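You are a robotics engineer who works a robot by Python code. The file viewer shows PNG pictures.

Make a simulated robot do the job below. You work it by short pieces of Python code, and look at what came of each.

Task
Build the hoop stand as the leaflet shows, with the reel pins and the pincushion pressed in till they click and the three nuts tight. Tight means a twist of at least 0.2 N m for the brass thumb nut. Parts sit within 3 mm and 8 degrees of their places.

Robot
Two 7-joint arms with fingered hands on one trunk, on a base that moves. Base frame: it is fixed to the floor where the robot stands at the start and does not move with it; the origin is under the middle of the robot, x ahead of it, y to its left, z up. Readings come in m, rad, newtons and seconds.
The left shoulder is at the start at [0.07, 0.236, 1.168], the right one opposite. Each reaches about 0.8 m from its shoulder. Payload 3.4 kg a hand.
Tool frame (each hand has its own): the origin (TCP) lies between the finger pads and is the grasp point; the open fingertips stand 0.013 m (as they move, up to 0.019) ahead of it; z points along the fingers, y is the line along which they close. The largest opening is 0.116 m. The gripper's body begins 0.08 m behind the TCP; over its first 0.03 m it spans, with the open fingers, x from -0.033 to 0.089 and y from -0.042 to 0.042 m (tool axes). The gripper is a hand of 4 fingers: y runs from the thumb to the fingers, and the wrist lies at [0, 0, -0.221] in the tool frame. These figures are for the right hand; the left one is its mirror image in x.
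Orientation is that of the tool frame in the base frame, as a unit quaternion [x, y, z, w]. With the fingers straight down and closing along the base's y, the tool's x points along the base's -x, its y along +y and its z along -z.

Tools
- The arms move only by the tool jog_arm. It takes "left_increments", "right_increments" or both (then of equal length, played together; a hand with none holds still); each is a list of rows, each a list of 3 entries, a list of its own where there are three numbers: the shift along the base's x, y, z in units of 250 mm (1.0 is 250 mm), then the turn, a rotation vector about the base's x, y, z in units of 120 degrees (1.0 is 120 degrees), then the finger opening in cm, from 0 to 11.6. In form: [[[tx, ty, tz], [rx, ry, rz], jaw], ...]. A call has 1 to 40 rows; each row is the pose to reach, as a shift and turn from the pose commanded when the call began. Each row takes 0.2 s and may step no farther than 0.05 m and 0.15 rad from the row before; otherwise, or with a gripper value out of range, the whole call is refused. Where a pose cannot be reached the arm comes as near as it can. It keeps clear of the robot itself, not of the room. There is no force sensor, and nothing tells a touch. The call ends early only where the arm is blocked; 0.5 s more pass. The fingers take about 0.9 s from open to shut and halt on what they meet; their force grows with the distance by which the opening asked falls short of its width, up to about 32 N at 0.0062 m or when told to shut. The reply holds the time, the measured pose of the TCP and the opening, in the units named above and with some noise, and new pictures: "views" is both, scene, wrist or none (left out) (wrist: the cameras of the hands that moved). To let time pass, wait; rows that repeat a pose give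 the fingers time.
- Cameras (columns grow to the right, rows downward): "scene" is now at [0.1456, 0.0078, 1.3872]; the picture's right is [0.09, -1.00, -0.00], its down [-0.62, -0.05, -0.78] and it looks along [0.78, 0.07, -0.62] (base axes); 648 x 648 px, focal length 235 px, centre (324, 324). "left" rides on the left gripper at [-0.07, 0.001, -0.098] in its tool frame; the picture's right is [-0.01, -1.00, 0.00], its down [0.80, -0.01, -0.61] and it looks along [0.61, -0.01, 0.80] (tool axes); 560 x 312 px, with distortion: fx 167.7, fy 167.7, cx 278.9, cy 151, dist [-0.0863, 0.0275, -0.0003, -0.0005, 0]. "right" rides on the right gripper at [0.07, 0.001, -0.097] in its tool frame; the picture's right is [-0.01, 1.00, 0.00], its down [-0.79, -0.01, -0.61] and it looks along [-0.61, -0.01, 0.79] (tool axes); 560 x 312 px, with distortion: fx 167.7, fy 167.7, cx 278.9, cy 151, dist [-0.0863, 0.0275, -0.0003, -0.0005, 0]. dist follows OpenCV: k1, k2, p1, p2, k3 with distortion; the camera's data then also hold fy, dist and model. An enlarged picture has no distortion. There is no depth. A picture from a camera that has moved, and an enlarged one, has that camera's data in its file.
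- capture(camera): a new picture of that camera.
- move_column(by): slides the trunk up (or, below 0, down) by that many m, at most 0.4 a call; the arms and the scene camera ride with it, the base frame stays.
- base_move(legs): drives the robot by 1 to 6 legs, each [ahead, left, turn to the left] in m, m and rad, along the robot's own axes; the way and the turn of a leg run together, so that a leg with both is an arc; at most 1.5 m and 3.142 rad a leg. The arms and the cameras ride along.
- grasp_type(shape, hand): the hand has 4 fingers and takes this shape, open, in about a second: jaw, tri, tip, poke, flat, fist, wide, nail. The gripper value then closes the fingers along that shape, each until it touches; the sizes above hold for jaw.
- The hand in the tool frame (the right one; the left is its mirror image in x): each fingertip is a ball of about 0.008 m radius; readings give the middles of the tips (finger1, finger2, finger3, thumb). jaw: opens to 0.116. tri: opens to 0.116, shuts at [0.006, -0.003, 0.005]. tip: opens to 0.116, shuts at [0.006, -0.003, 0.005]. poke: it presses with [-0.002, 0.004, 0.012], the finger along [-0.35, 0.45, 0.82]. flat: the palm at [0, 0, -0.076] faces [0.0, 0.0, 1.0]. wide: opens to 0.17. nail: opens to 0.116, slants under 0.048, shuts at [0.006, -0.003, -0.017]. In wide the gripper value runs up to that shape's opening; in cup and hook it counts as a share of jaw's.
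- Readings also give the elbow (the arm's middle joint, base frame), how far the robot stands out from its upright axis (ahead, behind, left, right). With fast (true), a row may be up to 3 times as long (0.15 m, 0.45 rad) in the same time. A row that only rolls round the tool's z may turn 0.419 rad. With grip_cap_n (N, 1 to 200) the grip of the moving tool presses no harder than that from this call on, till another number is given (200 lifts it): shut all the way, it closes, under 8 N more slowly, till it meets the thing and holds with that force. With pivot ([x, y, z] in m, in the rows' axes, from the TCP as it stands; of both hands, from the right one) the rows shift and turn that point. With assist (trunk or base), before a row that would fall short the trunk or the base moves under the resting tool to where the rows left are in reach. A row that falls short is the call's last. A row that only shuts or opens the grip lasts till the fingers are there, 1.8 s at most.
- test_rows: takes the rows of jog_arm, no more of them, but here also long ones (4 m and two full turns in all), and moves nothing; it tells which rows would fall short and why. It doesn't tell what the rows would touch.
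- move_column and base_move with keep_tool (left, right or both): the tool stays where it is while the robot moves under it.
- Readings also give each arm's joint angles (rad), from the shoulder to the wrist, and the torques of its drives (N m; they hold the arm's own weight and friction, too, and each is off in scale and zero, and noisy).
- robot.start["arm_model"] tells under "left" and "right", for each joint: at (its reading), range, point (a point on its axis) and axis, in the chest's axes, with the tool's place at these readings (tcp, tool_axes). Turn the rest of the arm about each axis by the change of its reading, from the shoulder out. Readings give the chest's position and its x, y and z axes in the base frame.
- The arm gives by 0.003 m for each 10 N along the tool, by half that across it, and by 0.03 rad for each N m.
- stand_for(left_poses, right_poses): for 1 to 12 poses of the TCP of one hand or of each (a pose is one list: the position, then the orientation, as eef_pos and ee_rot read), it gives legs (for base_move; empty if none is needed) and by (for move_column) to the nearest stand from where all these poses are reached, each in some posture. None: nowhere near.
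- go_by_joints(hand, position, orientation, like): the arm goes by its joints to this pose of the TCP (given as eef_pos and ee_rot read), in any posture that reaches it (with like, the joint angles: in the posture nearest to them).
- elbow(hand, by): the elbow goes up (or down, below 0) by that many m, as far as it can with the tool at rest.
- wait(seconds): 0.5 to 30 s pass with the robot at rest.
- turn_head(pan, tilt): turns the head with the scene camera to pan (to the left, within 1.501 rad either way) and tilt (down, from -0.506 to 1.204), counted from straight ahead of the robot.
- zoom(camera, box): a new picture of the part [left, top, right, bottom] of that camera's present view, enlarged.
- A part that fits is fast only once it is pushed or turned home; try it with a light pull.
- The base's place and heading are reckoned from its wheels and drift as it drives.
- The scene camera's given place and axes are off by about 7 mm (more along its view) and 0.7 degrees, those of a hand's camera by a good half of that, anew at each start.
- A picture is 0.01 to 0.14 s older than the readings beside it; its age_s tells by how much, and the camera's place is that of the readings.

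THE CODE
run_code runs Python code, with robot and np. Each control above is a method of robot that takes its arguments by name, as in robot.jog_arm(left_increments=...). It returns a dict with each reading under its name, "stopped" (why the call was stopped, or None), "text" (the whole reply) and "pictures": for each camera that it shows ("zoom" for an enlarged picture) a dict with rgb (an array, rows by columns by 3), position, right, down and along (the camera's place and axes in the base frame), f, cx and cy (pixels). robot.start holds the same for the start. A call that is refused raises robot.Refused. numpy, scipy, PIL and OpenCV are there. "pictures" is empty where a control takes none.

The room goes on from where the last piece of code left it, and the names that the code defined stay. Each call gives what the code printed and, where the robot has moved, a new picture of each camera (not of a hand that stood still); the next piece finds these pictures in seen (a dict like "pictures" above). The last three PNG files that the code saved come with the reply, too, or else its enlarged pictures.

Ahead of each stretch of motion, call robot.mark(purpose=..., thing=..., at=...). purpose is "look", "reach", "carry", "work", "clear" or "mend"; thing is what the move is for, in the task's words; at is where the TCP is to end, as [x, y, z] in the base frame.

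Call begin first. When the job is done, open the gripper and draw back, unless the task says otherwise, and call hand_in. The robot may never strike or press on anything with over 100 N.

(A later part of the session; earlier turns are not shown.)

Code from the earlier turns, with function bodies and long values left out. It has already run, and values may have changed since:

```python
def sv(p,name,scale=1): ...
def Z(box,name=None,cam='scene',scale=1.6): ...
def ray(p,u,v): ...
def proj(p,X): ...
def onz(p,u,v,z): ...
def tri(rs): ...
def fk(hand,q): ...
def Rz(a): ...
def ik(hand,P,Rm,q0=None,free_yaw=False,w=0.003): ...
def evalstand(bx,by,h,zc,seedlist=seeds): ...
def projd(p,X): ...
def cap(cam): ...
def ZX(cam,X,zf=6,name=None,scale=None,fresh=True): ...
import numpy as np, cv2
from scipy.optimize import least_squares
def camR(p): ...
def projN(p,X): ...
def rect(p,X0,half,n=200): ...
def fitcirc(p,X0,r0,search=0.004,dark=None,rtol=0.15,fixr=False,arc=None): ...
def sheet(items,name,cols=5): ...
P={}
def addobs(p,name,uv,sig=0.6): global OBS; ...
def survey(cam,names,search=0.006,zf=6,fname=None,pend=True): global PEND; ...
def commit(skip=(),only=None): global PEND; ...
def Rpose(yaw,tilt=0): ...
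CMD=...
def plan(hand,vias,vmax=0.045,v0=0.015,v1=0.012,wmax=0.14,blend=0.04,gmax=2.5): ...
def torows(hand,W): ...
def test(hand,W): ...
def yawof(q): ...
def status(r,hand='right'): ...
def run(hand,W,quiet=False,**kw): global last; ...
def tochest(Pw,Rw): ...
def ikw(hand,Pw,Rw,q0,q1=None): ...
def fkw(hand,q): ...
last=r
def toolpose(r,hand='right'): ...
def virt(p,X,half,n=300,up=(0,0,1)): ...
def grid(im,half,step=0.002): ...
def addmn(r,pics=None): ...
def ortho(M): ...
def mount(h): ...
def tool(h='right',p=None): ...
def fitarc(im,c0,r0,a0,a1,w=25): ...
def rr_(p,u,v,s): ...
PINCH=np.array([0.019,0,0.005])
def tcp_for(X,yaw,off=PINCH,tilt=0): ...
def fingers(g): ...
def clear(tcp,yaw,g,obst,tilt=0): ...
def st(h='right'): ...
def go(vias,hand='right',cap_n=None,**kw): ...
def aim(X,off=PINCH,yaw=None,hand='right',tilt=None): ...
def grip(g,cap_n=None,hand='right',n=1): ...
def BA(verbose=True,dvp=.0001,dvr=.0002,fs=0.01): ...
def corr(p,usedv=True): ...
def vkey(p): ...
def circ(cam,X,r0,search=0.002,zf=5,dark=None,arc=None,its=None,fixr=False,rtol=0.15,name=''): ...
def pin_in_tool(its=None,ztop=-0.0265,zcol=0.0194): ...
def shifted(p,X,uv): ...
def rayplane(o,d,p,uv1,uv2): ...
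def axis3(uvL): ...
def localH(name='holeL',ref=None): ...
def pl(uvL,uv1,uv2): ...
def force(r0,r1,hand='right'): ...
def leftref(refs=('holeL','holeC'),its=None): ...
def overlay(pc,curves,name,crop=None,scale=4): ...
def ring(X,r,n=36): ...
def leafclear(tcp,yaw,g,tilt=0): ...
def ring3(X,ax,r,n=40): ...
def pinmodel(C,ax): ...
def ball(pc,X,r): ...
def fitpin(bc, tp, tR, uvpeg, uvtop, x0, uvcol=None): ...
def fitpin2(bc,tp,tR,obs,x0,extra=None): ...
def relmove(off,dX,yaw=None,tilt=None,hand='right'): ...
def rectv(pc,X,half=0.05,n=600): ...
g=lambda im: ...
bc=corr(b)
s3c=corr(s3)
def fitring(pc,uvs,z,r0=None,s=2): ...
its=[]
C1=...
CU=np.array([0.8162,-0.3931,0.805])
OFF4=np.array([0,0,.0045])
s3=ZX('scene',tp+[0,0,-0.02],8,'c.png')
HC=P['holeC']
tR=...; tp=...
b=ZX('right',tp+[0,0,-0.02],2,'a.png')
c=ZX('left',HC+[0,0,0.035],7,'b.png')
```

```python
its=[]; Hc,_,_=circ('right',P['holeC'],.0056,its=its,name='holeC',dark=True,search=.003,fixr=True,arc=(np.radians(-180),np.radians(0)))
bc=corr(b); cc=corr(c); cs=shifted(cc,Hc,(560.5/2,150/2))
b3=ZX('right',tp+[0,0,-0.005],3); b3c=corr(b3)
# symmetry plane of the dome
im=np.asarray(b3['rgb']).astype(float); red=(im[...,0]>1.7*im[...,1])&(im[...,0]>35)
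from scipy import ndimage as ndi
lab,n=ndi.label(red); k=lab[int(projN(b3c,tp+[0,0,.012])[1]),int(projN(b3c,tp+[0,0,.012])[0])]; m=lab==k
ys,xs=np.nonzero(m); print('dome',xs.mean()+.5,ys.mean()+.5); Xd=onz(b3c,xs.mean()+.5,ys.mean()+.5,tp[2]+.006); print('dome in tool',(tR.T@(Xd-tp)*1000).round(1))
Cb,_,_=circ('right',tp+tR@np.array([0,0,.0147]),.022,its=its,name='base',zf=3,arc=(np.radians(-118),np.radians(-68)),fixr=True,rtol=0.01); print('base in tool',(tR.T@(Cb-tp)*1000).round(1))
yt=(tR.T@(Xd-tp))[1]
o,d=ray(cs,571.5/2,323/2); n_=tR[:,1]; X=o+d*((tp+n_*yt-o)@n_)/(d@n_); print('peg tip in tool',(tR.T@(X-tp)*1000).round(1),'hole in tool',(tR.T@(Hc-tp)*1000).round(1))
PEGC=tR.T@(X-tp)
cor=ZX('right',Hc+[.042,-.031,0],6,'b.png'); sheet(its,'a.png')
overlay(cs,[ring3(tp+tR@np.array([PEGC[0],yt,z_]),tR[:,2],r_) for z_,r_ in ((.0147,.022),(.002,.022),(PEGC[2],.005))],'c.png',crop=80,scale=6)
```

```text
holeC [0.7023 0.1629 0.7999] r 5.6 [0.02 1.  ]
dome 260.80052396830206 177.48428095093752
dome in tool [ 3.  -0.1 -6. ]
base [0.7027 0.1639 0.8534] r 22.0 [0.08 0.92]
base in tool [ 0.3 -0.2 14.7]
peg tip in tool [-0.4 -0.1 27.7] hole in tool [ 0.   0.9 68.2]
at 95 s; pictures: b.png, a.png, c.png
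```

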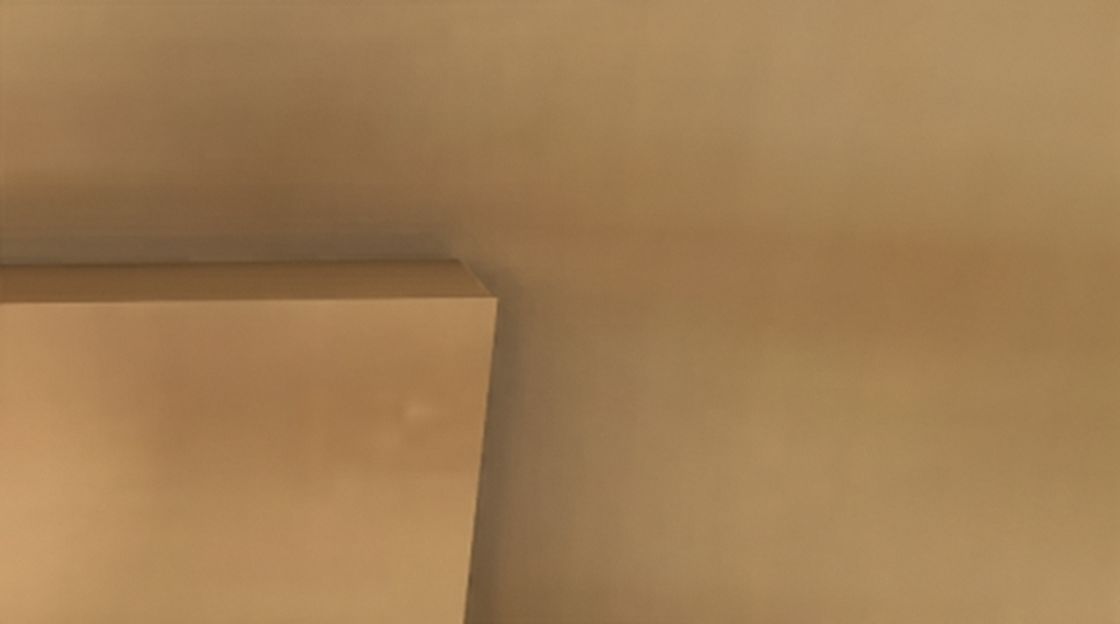

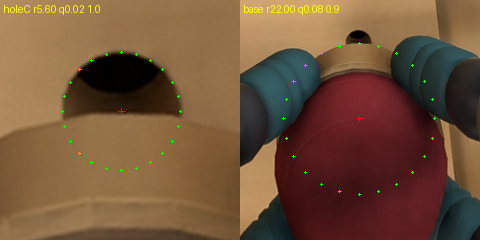

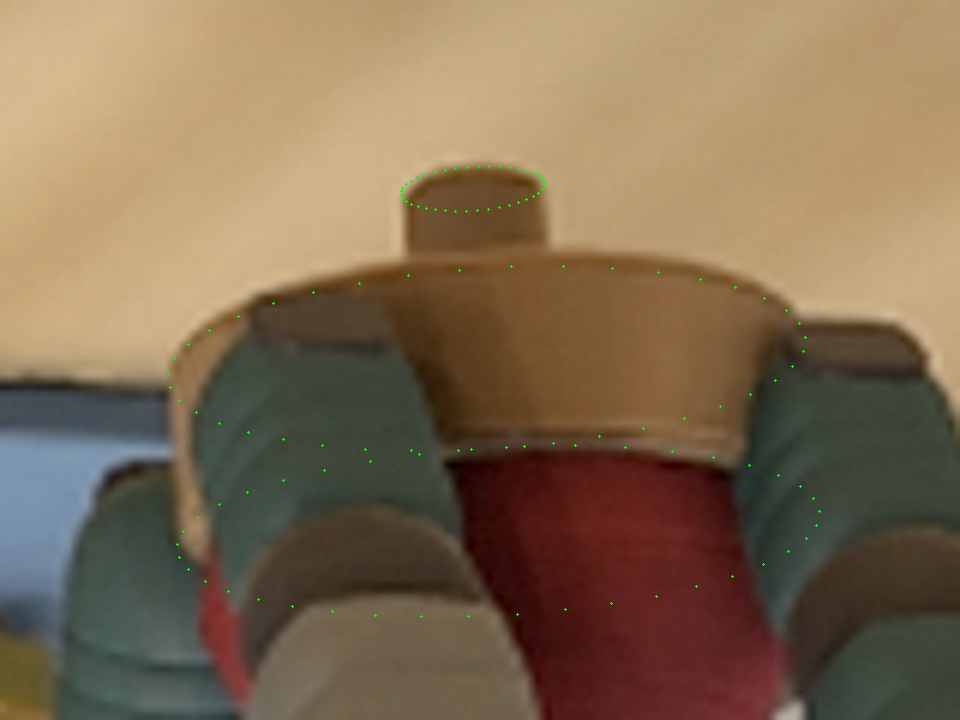

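```python
COR=onz(corr(cor),497.5/2,297/2,.7999); dCOR=Hc-COR; print(COR)
PEGC=np.array([-.0001,-.0001,.0277])
robot.mark(purpose='work',thing='pincushion',at=[0.7015,0.163,0.815])
tp,tR,e=go([dict(p=CMD['right']['p']+(Hc+[0,0,.002]-(tp+tR@PEGC)))],vmax=0.02,v1=0.005)
cor=ZX('right',COR,6,'b.png'); c=ZX('left',HC+[0,0,0.01],9,'a.png')
print(projN(corr(cor),COR)*2)
```

```text
[0.7459 0.1322 0.7999]
t=96.2 right cmd=[0.7015 0.162  0.8295] yaw=186.0 true-cmd mm=[-0.7  1.1 -0.8] mrad=[0. 3. 0.] w=0.023 q=[1.182, 0.569, -1.401, 1.58, -1.895, 1.525, -0.169] tq=[11.27, 0.32, 6.27, 1.95, -0.08, -0.09, 0.05] chest=1.1632
  tips [[0.0188, 0.0188, 0.0042], [-0.0189, 0.0173, 0.003], [-0.0195, -0.0189, 0.0041], [0.0188, -0.0165, 0.0036]]
[488.399  317.6411]
at 96 s; pictures: scene, right, b.png, a.png
```

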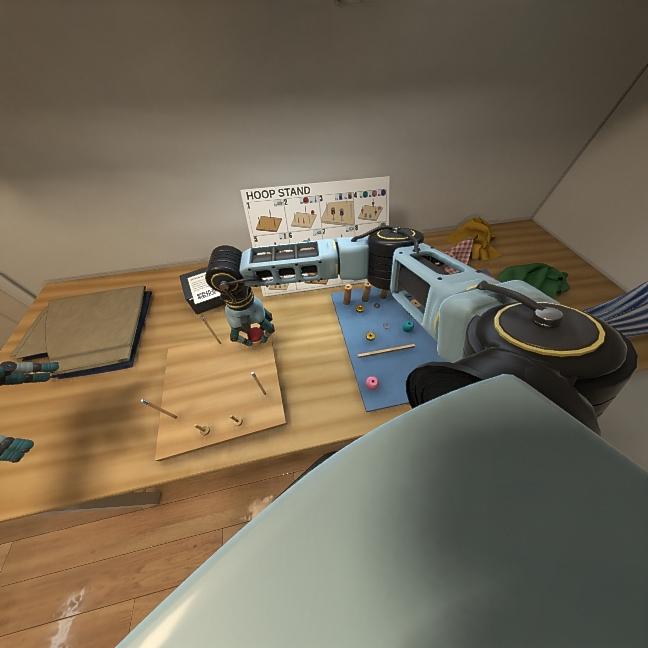

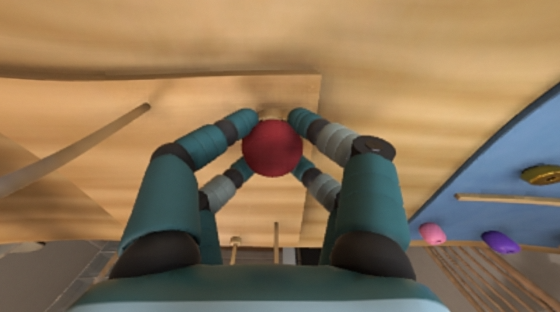

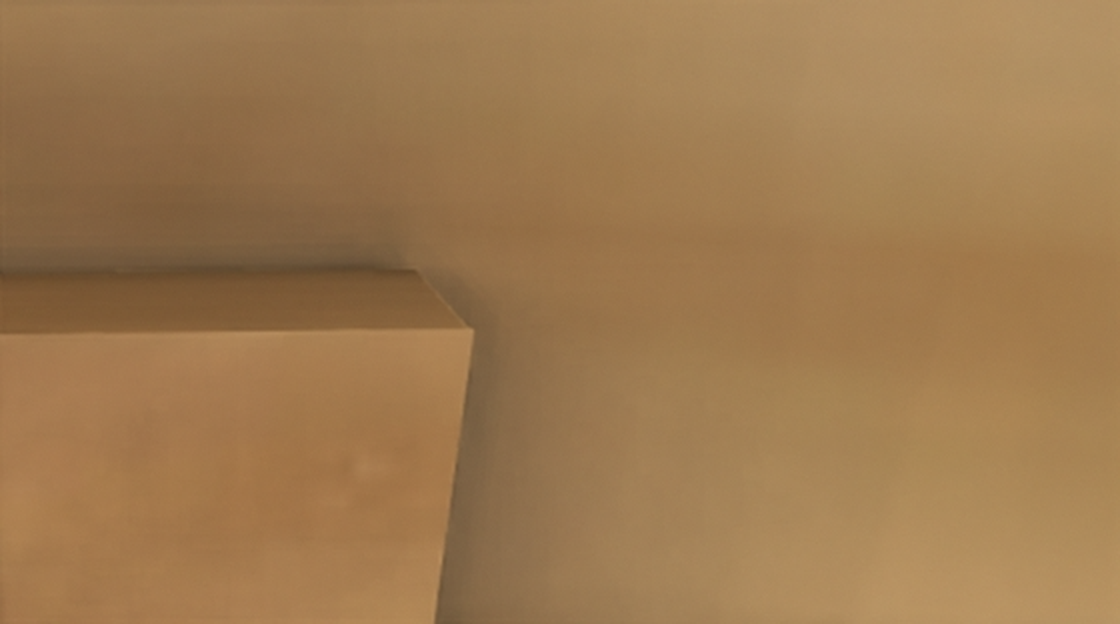

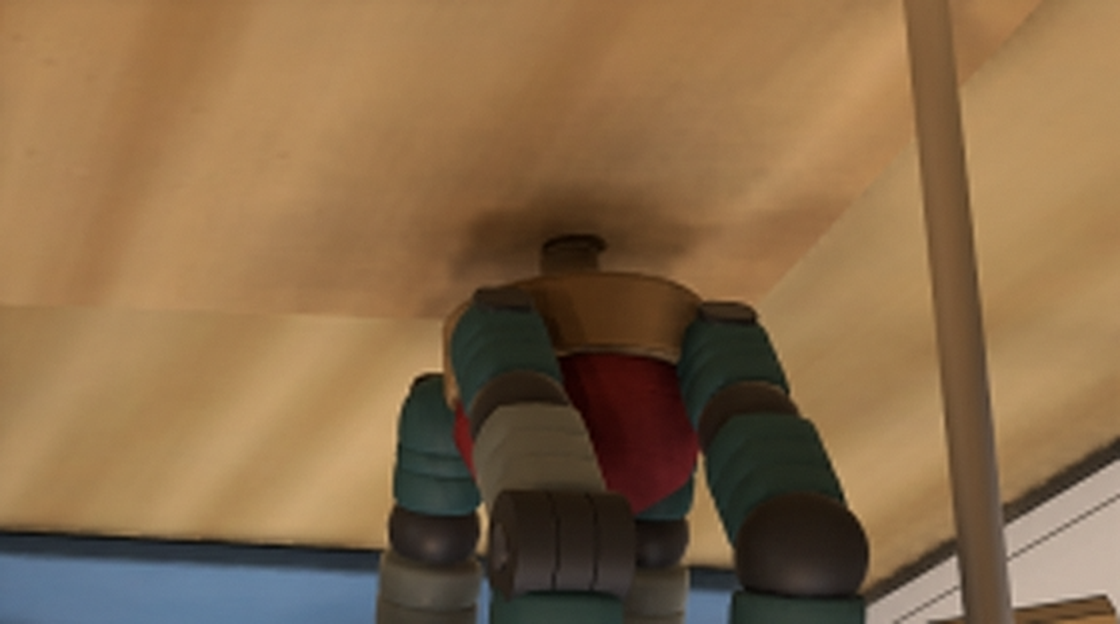

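```python
Hn=onz(corr(cor),474/2,329/2,.7999)+dCOR; d=Hn-(tp+tR@PEGC); print(d*1000)
r0=last; c0=CMD['right']['p']+[0.0008,0.0005,0]
W=[np.r_[c0+[0,0,dz],186,0,2.0] for dz in (0,-0.002,-0.005,-0.008,-0.011,-0.014,-0.017)]
run('right',W,quiet=True); tp,tR,e=st(); print(force(r0,last))
c=ZX('left',HC+[0,0,0.01],9,'a.png'); b=ZX('right',tp+[0,0,-0.005],3,'b.png')
```

```text
[ 0.9175  0.3616 -1.065 ]
t=98.3 right cmd=[0.7023 0.1625 0.8125] yaw=186.0 true-cmd mm=[-0.1 -0.2  3.8] mrad=[1. 4. 0.] w=0.023 q=[1.164, 0.557, -1.414, 1.548, -1.911, 1.497, -0.183] tq=[10.16, -0.07, 4.53, -0.03, -0.61, -0.7, 0.03] chest=1.1625
  tips [[0.0188, 0.0188, 0.0042], [-0.0189, 0.0173, 0.003], [-0.0192, -0.0185, 0.0036], [0.0188, -0.0165, 0.0036]]
[ 3.   2.6 -7.6]
at 98 s; pictures: scene, right, a.png, b.png
```

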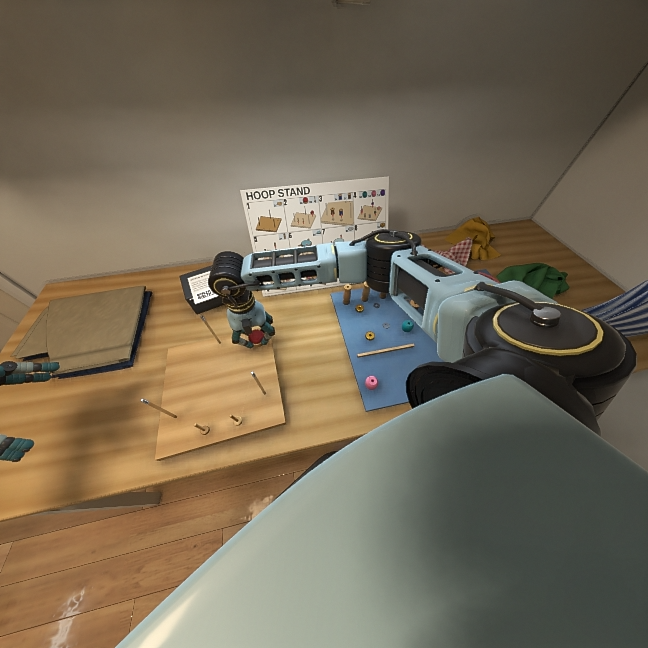

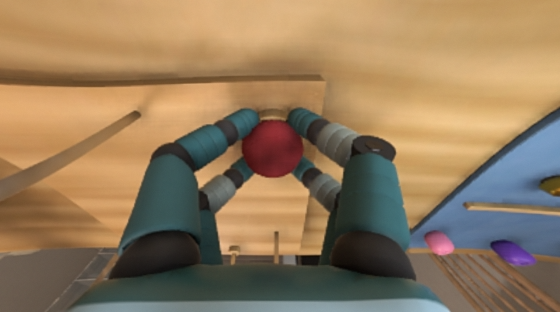

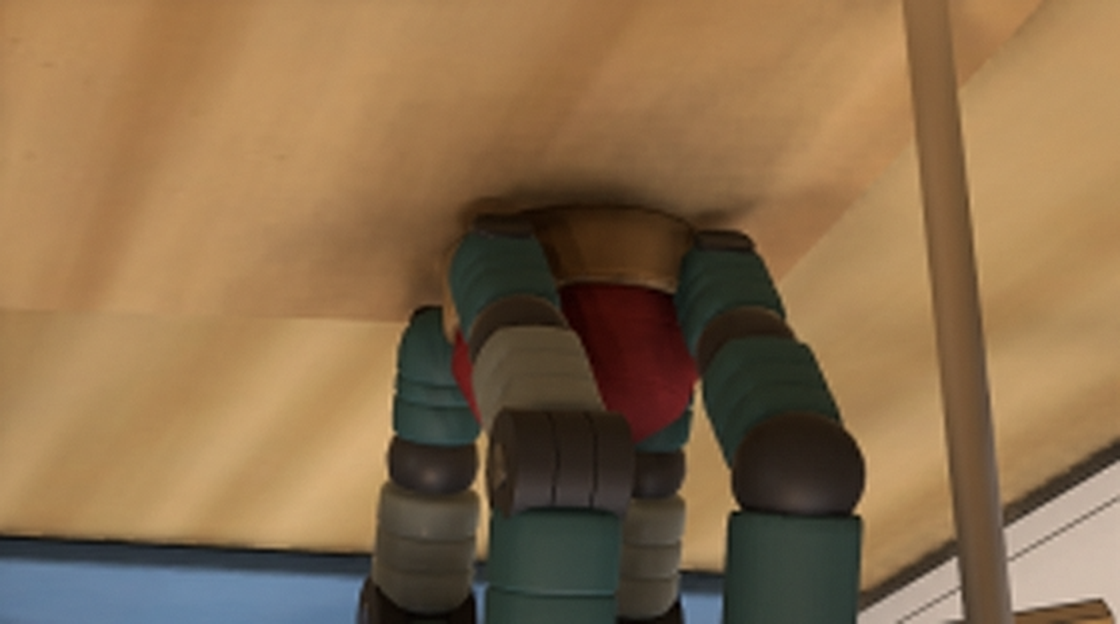

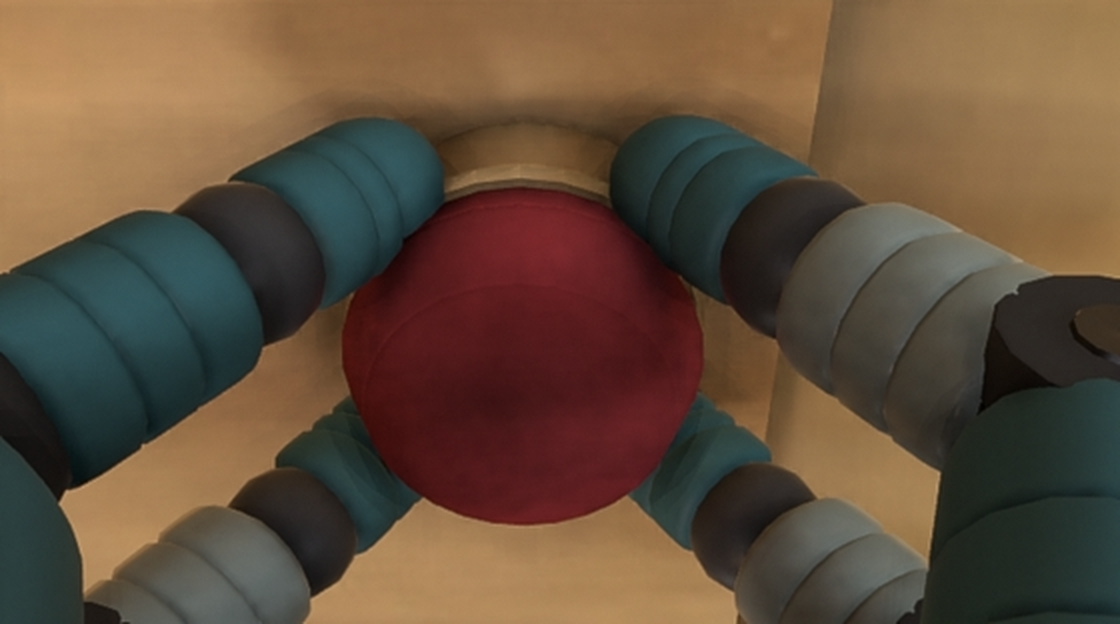

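```python
cA=c; c0=CMD['right']['p']
W=[np.r_[c0+[0,0,dz],186,0,2.0] for dz in (-0.0035,-0.007)]
run('right',W,quiet=True); tp,tR,e=st(); print(force(r0,last))
cB=ZX('left',HC+[0,0,0.01],9,'a.png'); b=ZX('right',tp+[0,0,-0.005],3,'b.png')
```

```text
t=99.4 right cmd=[0.7023 0.1625 0.8055] yaw=186.0 true-cmd mm=[ 0.4 -0.3  8.8] mrad=[ 3. -0.  1.] w=0.0238 q=[1.161, 0.555, -1.414, 1.541, -1.915, 1.492, -0.187] tq=[4.32, -0.19, 0.25, -0.81, -0.38, -0.83, 0.05] chest=1.1631
  tips [[0.0193, 0.0181, 0.0032], [-0.0189, 0.0173, 0.003], [-0.019, -0.0179, 0.0032], [0.0188, -0.0165, 0.0036]]
[  2.    3.4 -21.1]
at 99 s; pictures: scene, a.png, b.png
```

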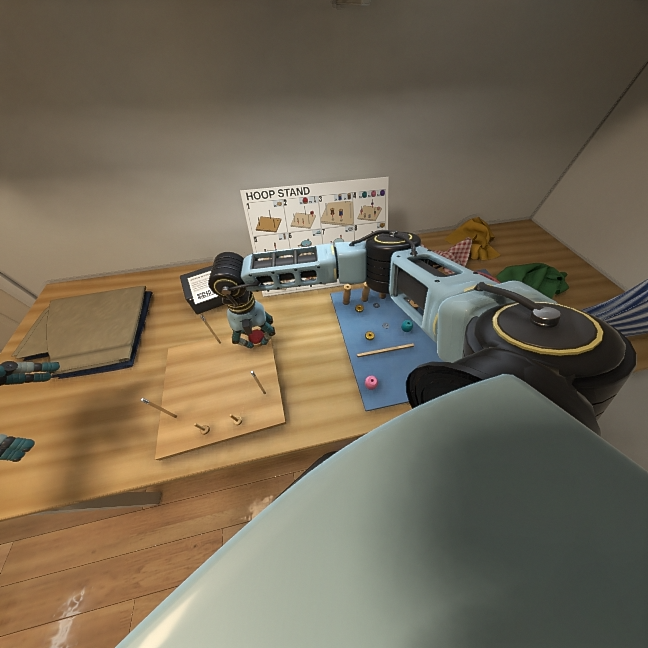

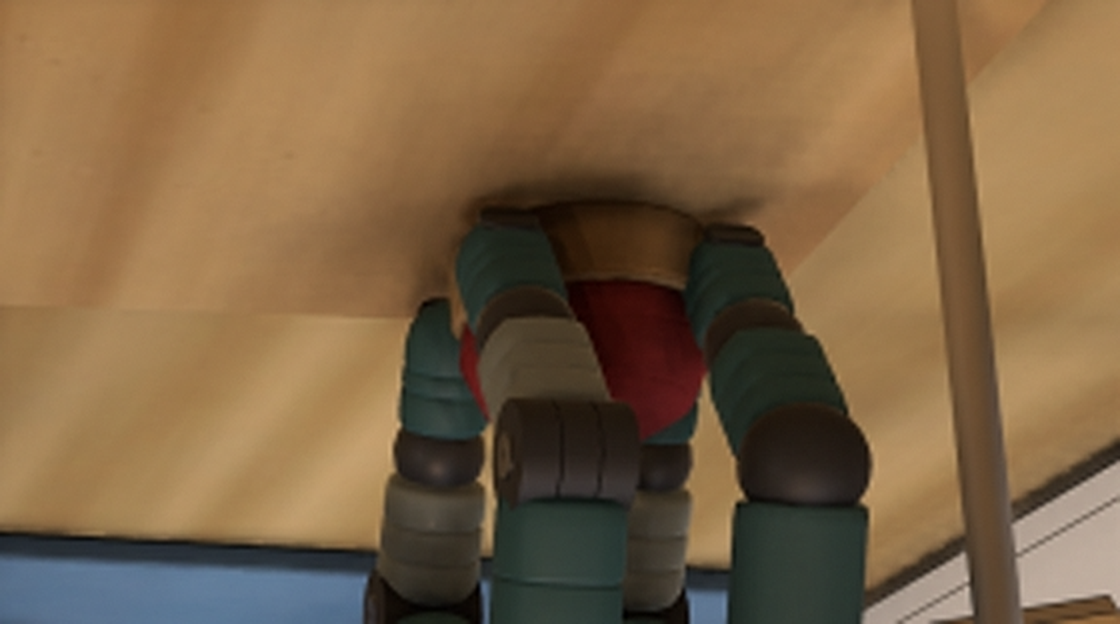

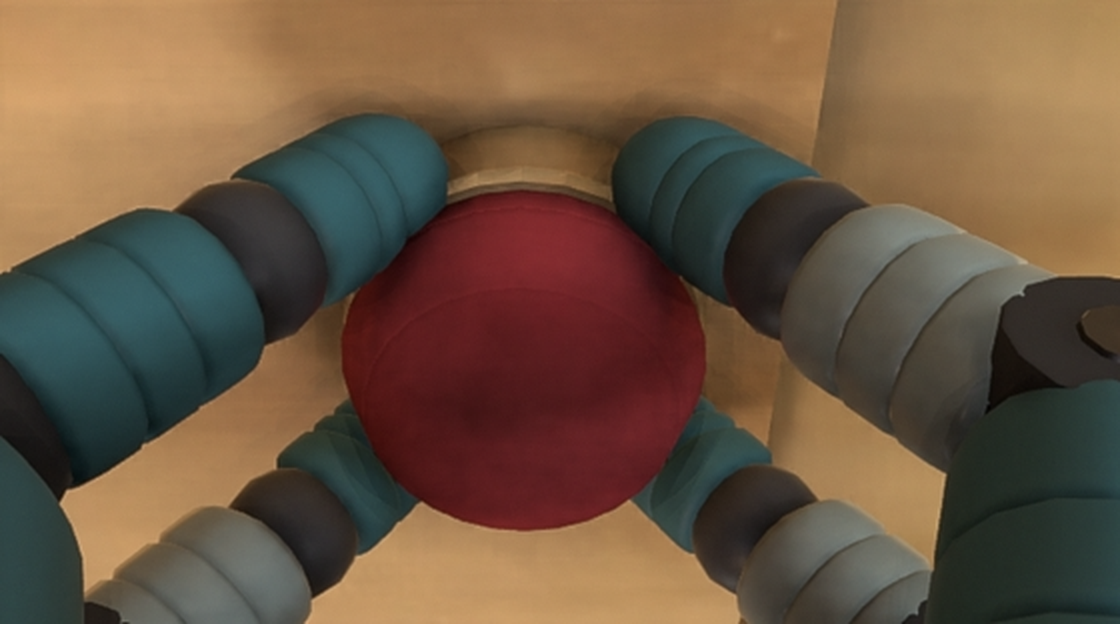

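```python
c0=CMD['right']['p']
W=[np.r_[c0[0],c0[1],z_,186,0,2.0] for z_ in (.811,.815,.8172)]
run('right',W,quiet=True); tp,tR,e=st(); print(force(r0,last))
cC=ZX('left',HC+[0,0,0.01],9,'a.png')
```

```text
t=100.3 right cmd=[0.7023 0.1625 0.8172] yaw=186.0 true-cmd mm=[-0.1  0.4 -1.6] mrad=[0. 5. 2.] w=0.0234 q=[1.164, 0.56, -1.412, 1.555, -1.909, 1.501, -0.182] tq=[13.36, 0.91, 7.48, 1.58, -0.6, -0.26, 0.11] chest=1.1623
  tips [[0.0193, 0.0181, 0.0032], [-0.0189, 0.0173, 0.003], [-0.0194, -0.0179, 0.004], [0.0188, -0.0165, 0.0036]]
[2.4 0.6 2.7]
at 100 s; pictures: scene, a.png
```

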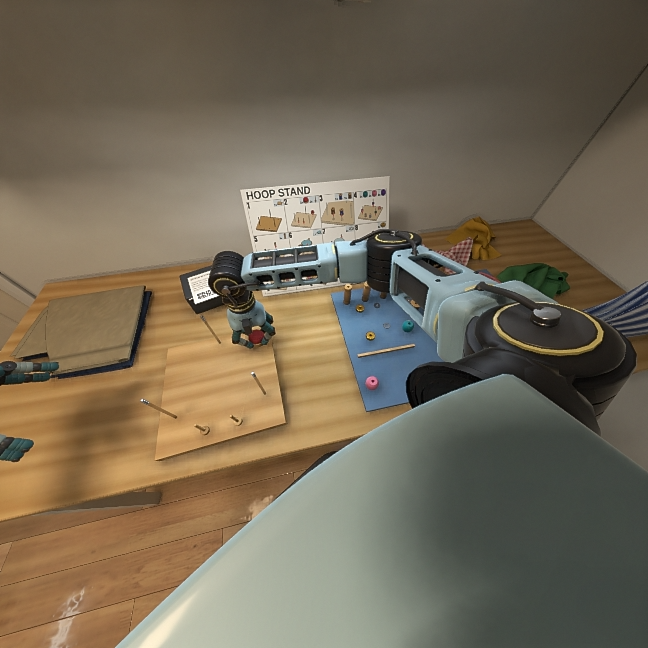

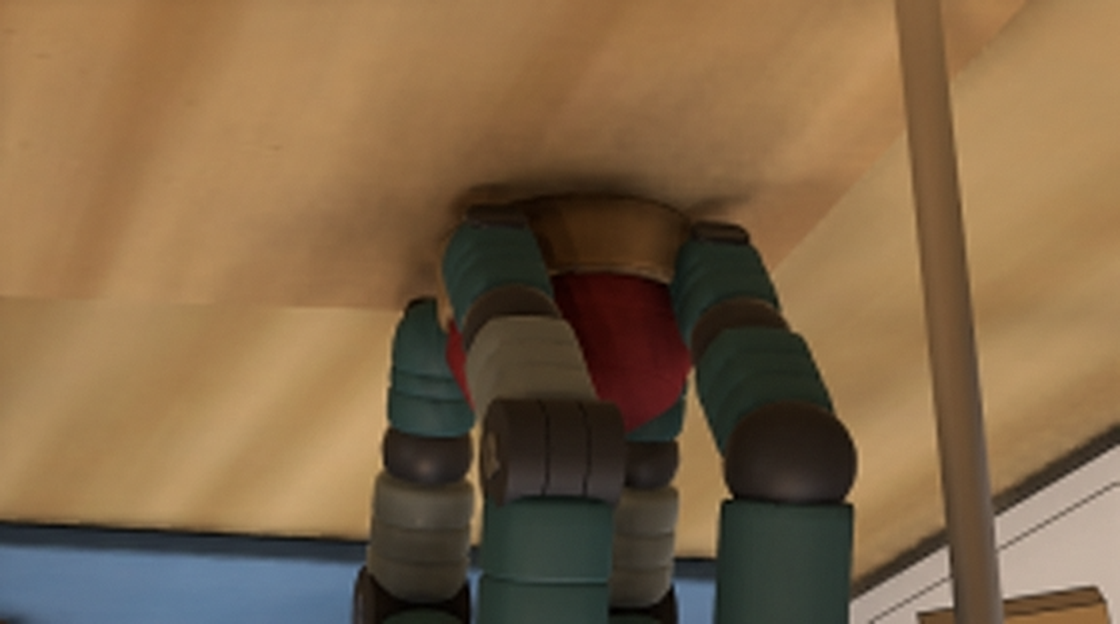

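```python
OBM={'sp1':(.804,-.108,.012,.859),'sp2':(.807,-.168,.012,.859),'sp3':(.809,-.228,.012,.859),'brown':(.7365,-.2956,.016,.829),'blue':(.739,-.3553,.016,.829),'teal':(.678,-.257,.0145,.817),'nutA':(.668,-.146,.013,.805),'nutB':(.767,-.141,.013,.805),'pink':(.532,-.110,.0145,.817),'purple':(.515,-.245,.0145,.817),'hoop':(.598,-.437,.084,.826),'armC':(.712,-.432,.02,.812),'h1':(.812,-.283,.022,.805),'h2':(.814,-.333,.022,.805),'h3':(.816,-.393,.022,.805)}
def scan(n,z,g,gone=(),off=PINCH,yaws=range(60,300,15)):
    ob={k:v for k,v in OBM.items() if k!=n and k not in gone}; out=[]
    for yw in yaws:
        c_=clear(tcp_for([*P[n][:2],z],yw,off),yw,g,ob); k=min(c_,key=c_.get); out.append(f'{yw}:{c_[k]:.0f}{k}')
    print(n,' '.join(out))
scan('brown',.819,.040); scan('blue',.819,.040); scan('brown',.819,.04,('blue',)); scan('blue',.819,.04,('brown',))
s3=ZX('scene',[0.737,-0.32,0.81],12); s3c=corr(s3)
overlay(s3c,[ring([*P['brown'][:2],.829],.0155),ring([*P['brown'][:2],.7905],.0155),ring([*P['brown'][:2],.792],.0135)],'a.png',crop=120,scale=4)
```

```text
brown 60:9h1 75:16teal 90:6teal 105:-1teal 120:1teal 135:10teal 150:12blue 165:5blue 180:-1teal 195:2teal 210:-2blue 225:-9blue 240:-9blue 255:-4blue 270:8blue 285:1blue
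blue 60:-9brown 75:-3brown 90:9brown 105:-1brown 120:-9brown 135:-9brown 150:-6brown 165:4brown 180:1brown 195:3brown 210:7armC 225:8armC 240:15armC 255:19hoop 270:11armC 285:7armC
brown 60:9h1 75:16teal 90:6teal 105:-1teal 120:1teal 135:10teal 150:16teal 165:5teal 180:-1teal 195:2teal 210:10teal 225:17teal 240:16teal 255:19teal 270:22h1 285:16h2
blue 60:9h2 75:14h2 90:23h2 105:23h2 120:24h2 135:28h2 150:22hoop 165:19hoop 180:20hoop 195:12armC 210:7armC 225:8armC 240:15armC 255:19hoop 270:11armC 285:7armC
at 100 s; pictures: a.png
```

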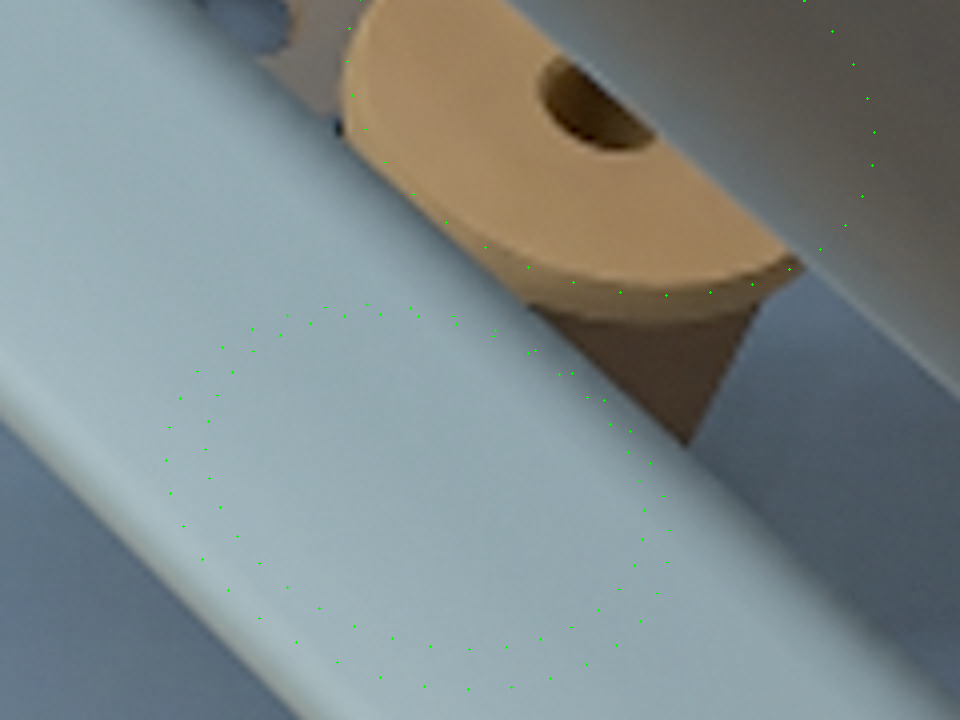

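```python
def fl(v): return [float(x) for x in v]
def release(g,rise,thing):
    c0=CMD['right']['p']; robot.mark(purpose='clear',thing=thing,at=fl(c0+[0,0,rise]))
    W=plan('right',[dict(g=g),dict(d=[0,0,rise])],v0=0.012,v1=0.03,gmax=1.0); return W
def flow(*plans):
    pass
c0=CMD['right']['p']
robot.mark(purpose='clear',thing='pincushion',at=fl(c0+[0,0,0.05]))
grip(4.4)
robot.mark(purpose='reach',thing='brown reel',at=fl(tcp_for([*P['brown'][:2],.816],148)))
hv=tcp_for([*P['brown'][:2],.850],148)
tp,tR,e=go([dict(p=c0+[0,0,0.09],blend=0.04),dict(p=[hv[0],hv[1]+0.02,0.915],yaw=148,g=4.0,blend=0.05),dict(p=hv)],v0=0.012,v1=0.008)
its=[]; Cr,_,_=circ('right',P['brown'],.0036,its=its,name='brown',dark=True,search=.003); Cb,_,_=circ('right',P['blue'],.0036,its=its,name='blue',dark=True,search=.003); sheet(its,'a.png')
s3=ZX('scene',[0.6,0.24,0.82],3.8,'b.png')
```

```text
t=101.7 right cmd=[0.7023 0.1625 0.8172] yaw=186.0 true-cmd mm=[ 0.2 -0.1  0.4] mrad=[0. 2. 1.] w=0.0444 q=[1.166, 0.562, -1.412, 1.557, -1.909, 1.501, -0.18] tq=[11.68, 0.05, 6.09, 1.67, 0.0, 0.0, 0.0] chest=1.1627
  tips [[0.0189, 0.0305, 0.0051], [-0.0191, 0.0311, 0.0054], [-0.0192, -0.0303, 0.0049], [0.0193, -0.0306, 0.0036]]
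t=106.1 right cmd=[ 0.7196 -0.2853  0.855 ] yaw=148.0 true-cmd mm=[-0.4  0.6  2. ] mrad=[-1.  3. -1.] w=0.0406 q=[1.056, 1.953, -1.466, 1.988, -1.546, 1.152, -0.454] tq=[2.36, 4.42, 5.97, -0.32, -0.01, 0.06, 0.07] chest=1.1603
  tips [[0.0193, 0.0281, 0.0051], [-0.0189, 0.0268, 0.0052], [-0.0186, -0.0285, 0.005], [0.018, -0.0282, 0.005]]
brown [ 0.7346 -0.2952  0.828 ] r 3.6 [0.01 0.94]
blue [ 0.7372 -0.3556  0.8282] r 3.79 [0.06 0.99]
at 106 s; pictures: scene, right, a.png, b.png
```

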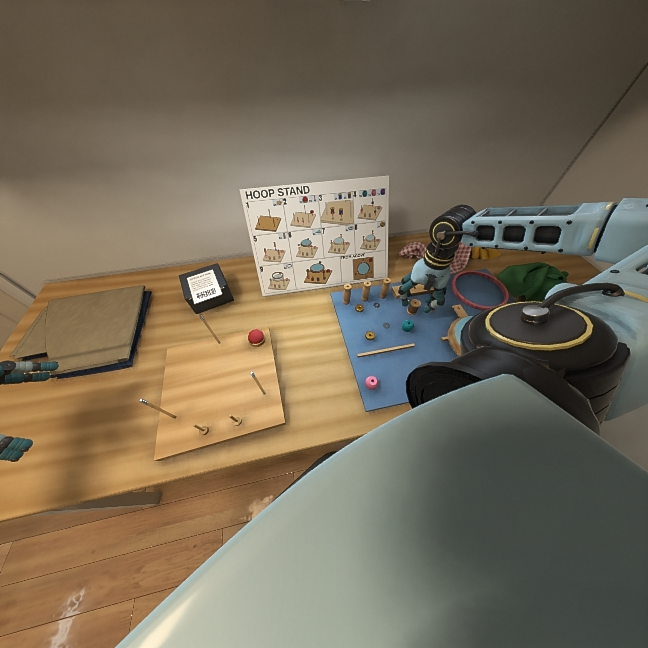

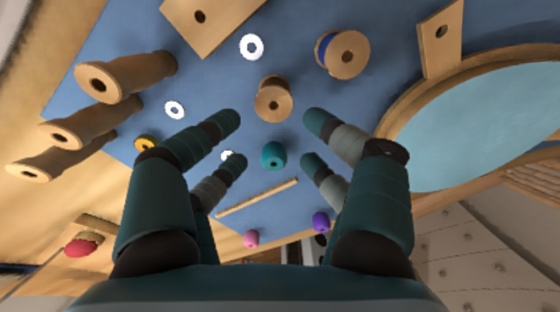

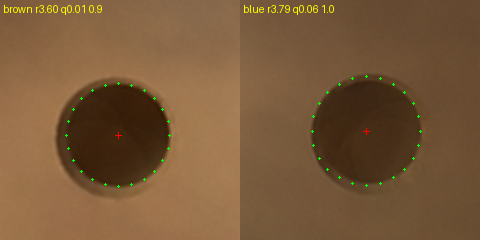

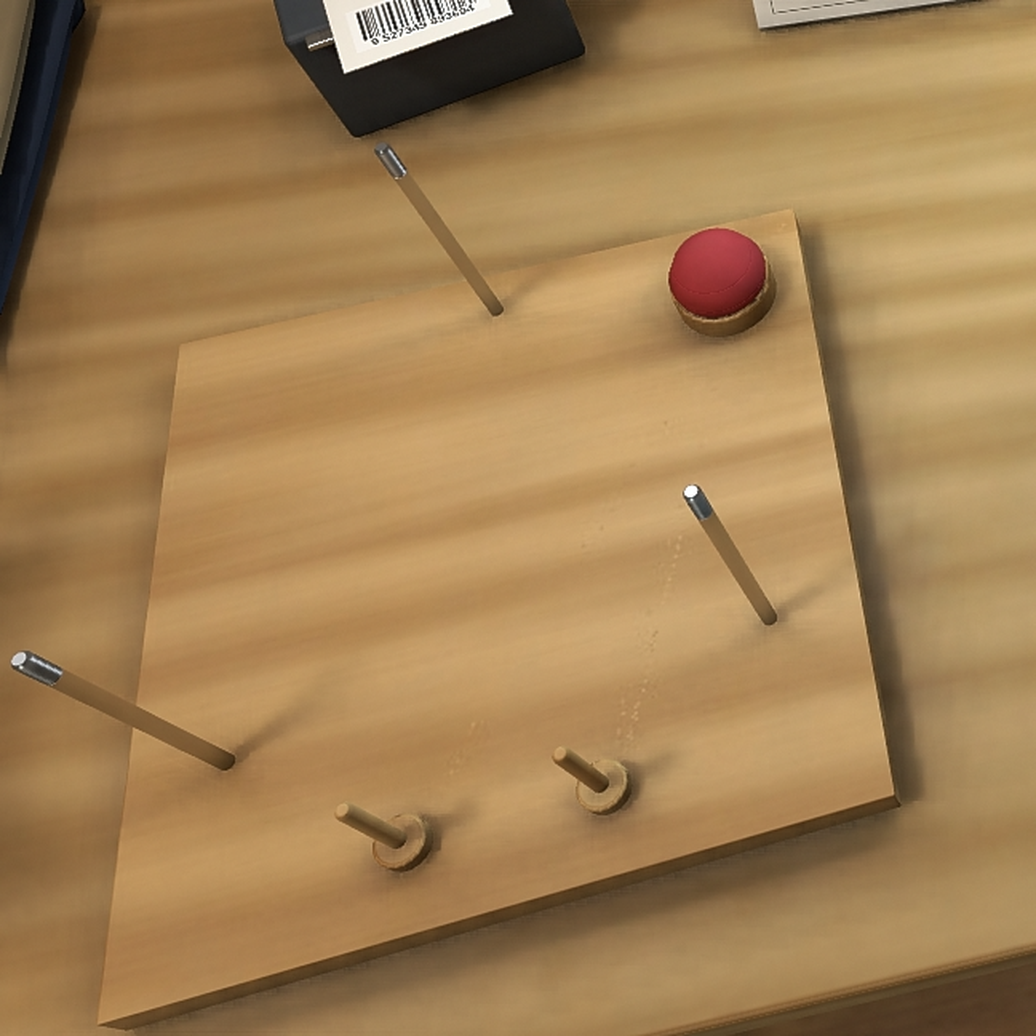

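```python
def hole_in_tool(off,r0=.0036,dark=True,its=None,name='held',zf=5,search=.004,rtol=.1,arc=None):
    """centre of a level circle of known radius in the tool frame; its depth comes from its size"""
    tp,tR=tool(); X=tp+tR@np.array(off); zz=corr(ZX('right',X,zf)); C,rr,q,im=fitcirc(zz,X,r0,search,dark,rtol=rtol,arc=arc)
    if its is not None: its.append((f'{name} r{rr*1000:.2f} q{q[0]:.2f} {q[1]:.1f}',im))
    o=zz['position']; C2=o+(C-o)*r0/rr; a_,b_=tR.T@(C-tp),tR.T@(C2-tp)
    print(name,'on plane',(a_*1000).round(1),'by size',(b_*1000).round(1),'r',round(rr*1000,3),np.round(q,2)); return a_,b_
PIN0=np.array([.019,.0005,.0045])
tp,tR,e=go([dict(p=aim([*Cr[:2],.816],PIN0))],vmax=0.02,v1=0.006)
its=[]; hole_in_tool(tR.T@(Cr-tp),its=its,name='before')
tp,tR,e=grip(1.8,cap_n=5)
robot.mark(purpose='carry',thing='brown reel',at=fl(tcp_for([*P['holeL'][:2],.836],186)))
a_,b_=hole_in_tool([.019,0,-.0075],its=its,name='gripped')
sheet(its,'a.png'); b=ZX('right',tp+tR@np.array([.019,0,0.005]),3,'b.png')
```

```text
t=107.2 right cmd=[ 0.7192 -0.2853  0.8186] yaw=148.0 true-cmd mm=[0.3 1.4 1.9] mrad=[ 1.  5. -2.] w=0.0406 q=[1.009, 1.894, -1.531, 1.944, -1.585, 1.047, -0.435] tq=[2.24, 4.94, 5.29, -0.41, -0.1, -0.07, 0.06] chest=1.1603
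  tips [[0.0193, 0.0281, 0.0051], [-0.0189, 0.0268, 0.0052], [-0.0186, -0.0285, 0.005], [0.018, -0.0282, 0.005]]
before on plane [19.6  0.4 -7.7] by size [20.   0.4 -8.4] r 3.631 [0.02 0.82]
t=108.7 right cmd=[ 0.7192 -0.2853  0.8186] yaw=148.0 true-cmd mm=[0.4 1.3 1.7] mrad=[ 1.  4. -1.] w=0.0212 q=[1.009, 1.894, -1.531, 1.944, -1.587, 1.047, -0.435] tq=[2.73, 5.18, 5.7, -0.49, 0.02, 0.0, 0.02] chest=1.1603
  tips [[0.0186, 0.0195, 0.0041], [-0.0194, 0.0132, 0.0031], [-0.019, -0.0131, 0.0028], [0.0189, -0.0193, 0.0054]]
gripped on plane [19.5 -1.2 -7.5] by size [ 23.9  -0.7 -15.5] r 3.962 [0.05 0.92]
at 109 s; pictures: scene, right, a.png, b.png
```

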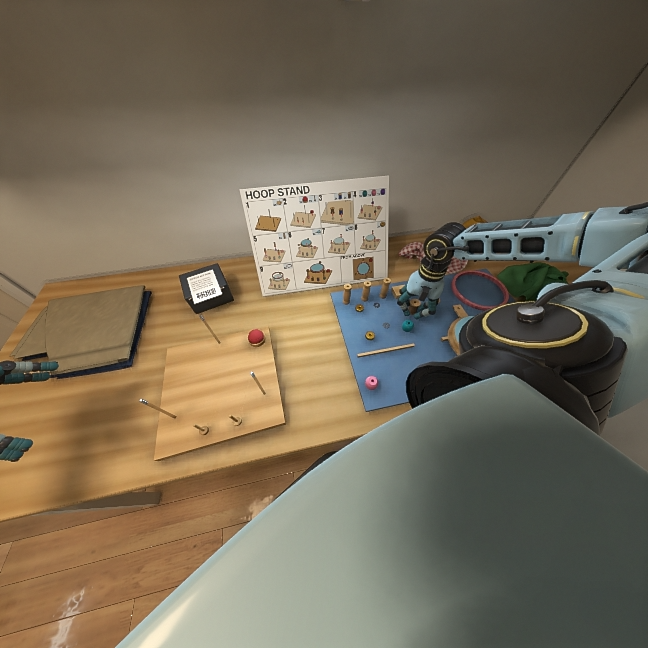

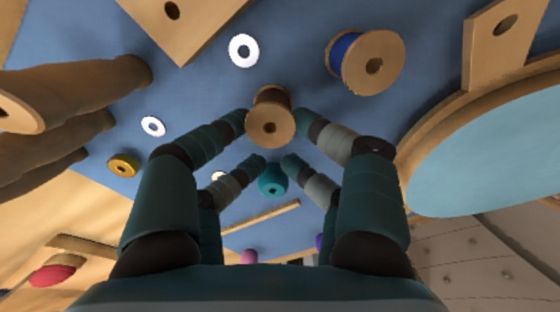

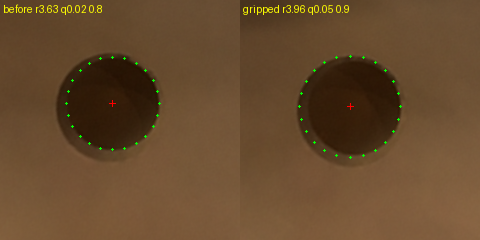

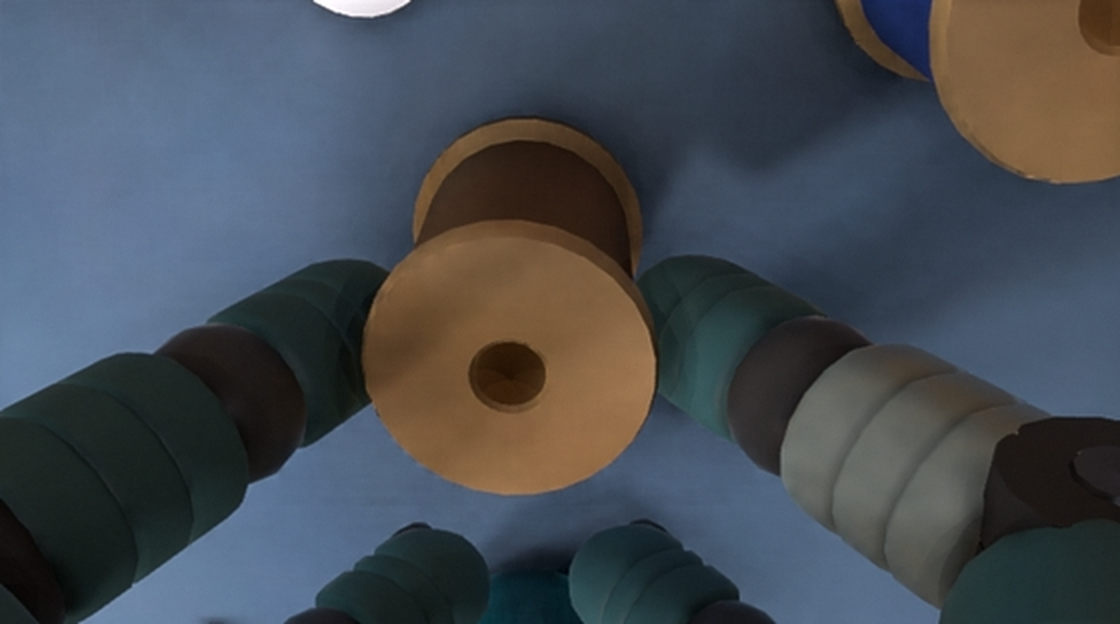

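```python
P['ptL']=np.array([*P['holeL'][:2],.8545]); P['ptR']=np.array([*P['holeR'][:2],.8545])
tgt=tcp_for([*P['holeL'][:2],.934],186,np.array([.0195,-.0005,.0045]))
c0=CMD['right']['p']
tp,tR,e=go([dict(p=c0+[0,0,0.085],blend=0.04),dict(p=[0.57,0.02,0.972],yaw=176,blend=0.1),dict(p=[tgt[0],tgt[1]-0.02,0.972],yaw=186,blend=0.04),dict(p=tgt)],v0=0.008,v1=0.008)
its=[]; hole_in_tool([.019,0,-.0075],its=its,name='held')
TL,_,_=circ('right',P['ptL'],.002,its=its,name='ptL',search=.003,zf=6); TR,_,_=circ('right',P['ptR'],.002,its=its,name='ptR',search=.003,zf=6)
sheet(its,'a.png'); b=ZX('right',tp+tR@np.array([.019,0,0.02]),3,'b.png'); c=ZX('left',P['ptL']+[0,0,0.04],5,'c.png')
```

```text
t=114.1 right cmd=[0.4687 0.2734 0.9385] yaw=186.0 true-cmd mm=[0.6 2.3 0.9] mrad=[ 2. -2. -0.] w=0.0192 q=[1.492, 0.021, -1.504, 1.7, -1.648, 1.644, 0.515] tq=[10.05, -0.4, 6.65, 0.66, 0.02, 0.02, 0.09] chest=1.16
  tips [[0.0194, 0.0159, 0.0033], [-0.0194, 0.0172, 0.0038], [-0.0192, -0.0172, 0.0044], [0.019, -0.0169, 0.0042]]
held on plane [22.7  0.6 -7.5] by size [15.9  0.1  5.5] r 3.134 [0.09 0.54]
ptL [0.4889 0.2752 0.8545] r 2.16 [0.02 1.  ]
ptR [0.4948 0.2053 0.8545] r 2.03 [0.03 0.71]
at 114 s; pictures: scene, right, a.png, b.png, c.png
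```

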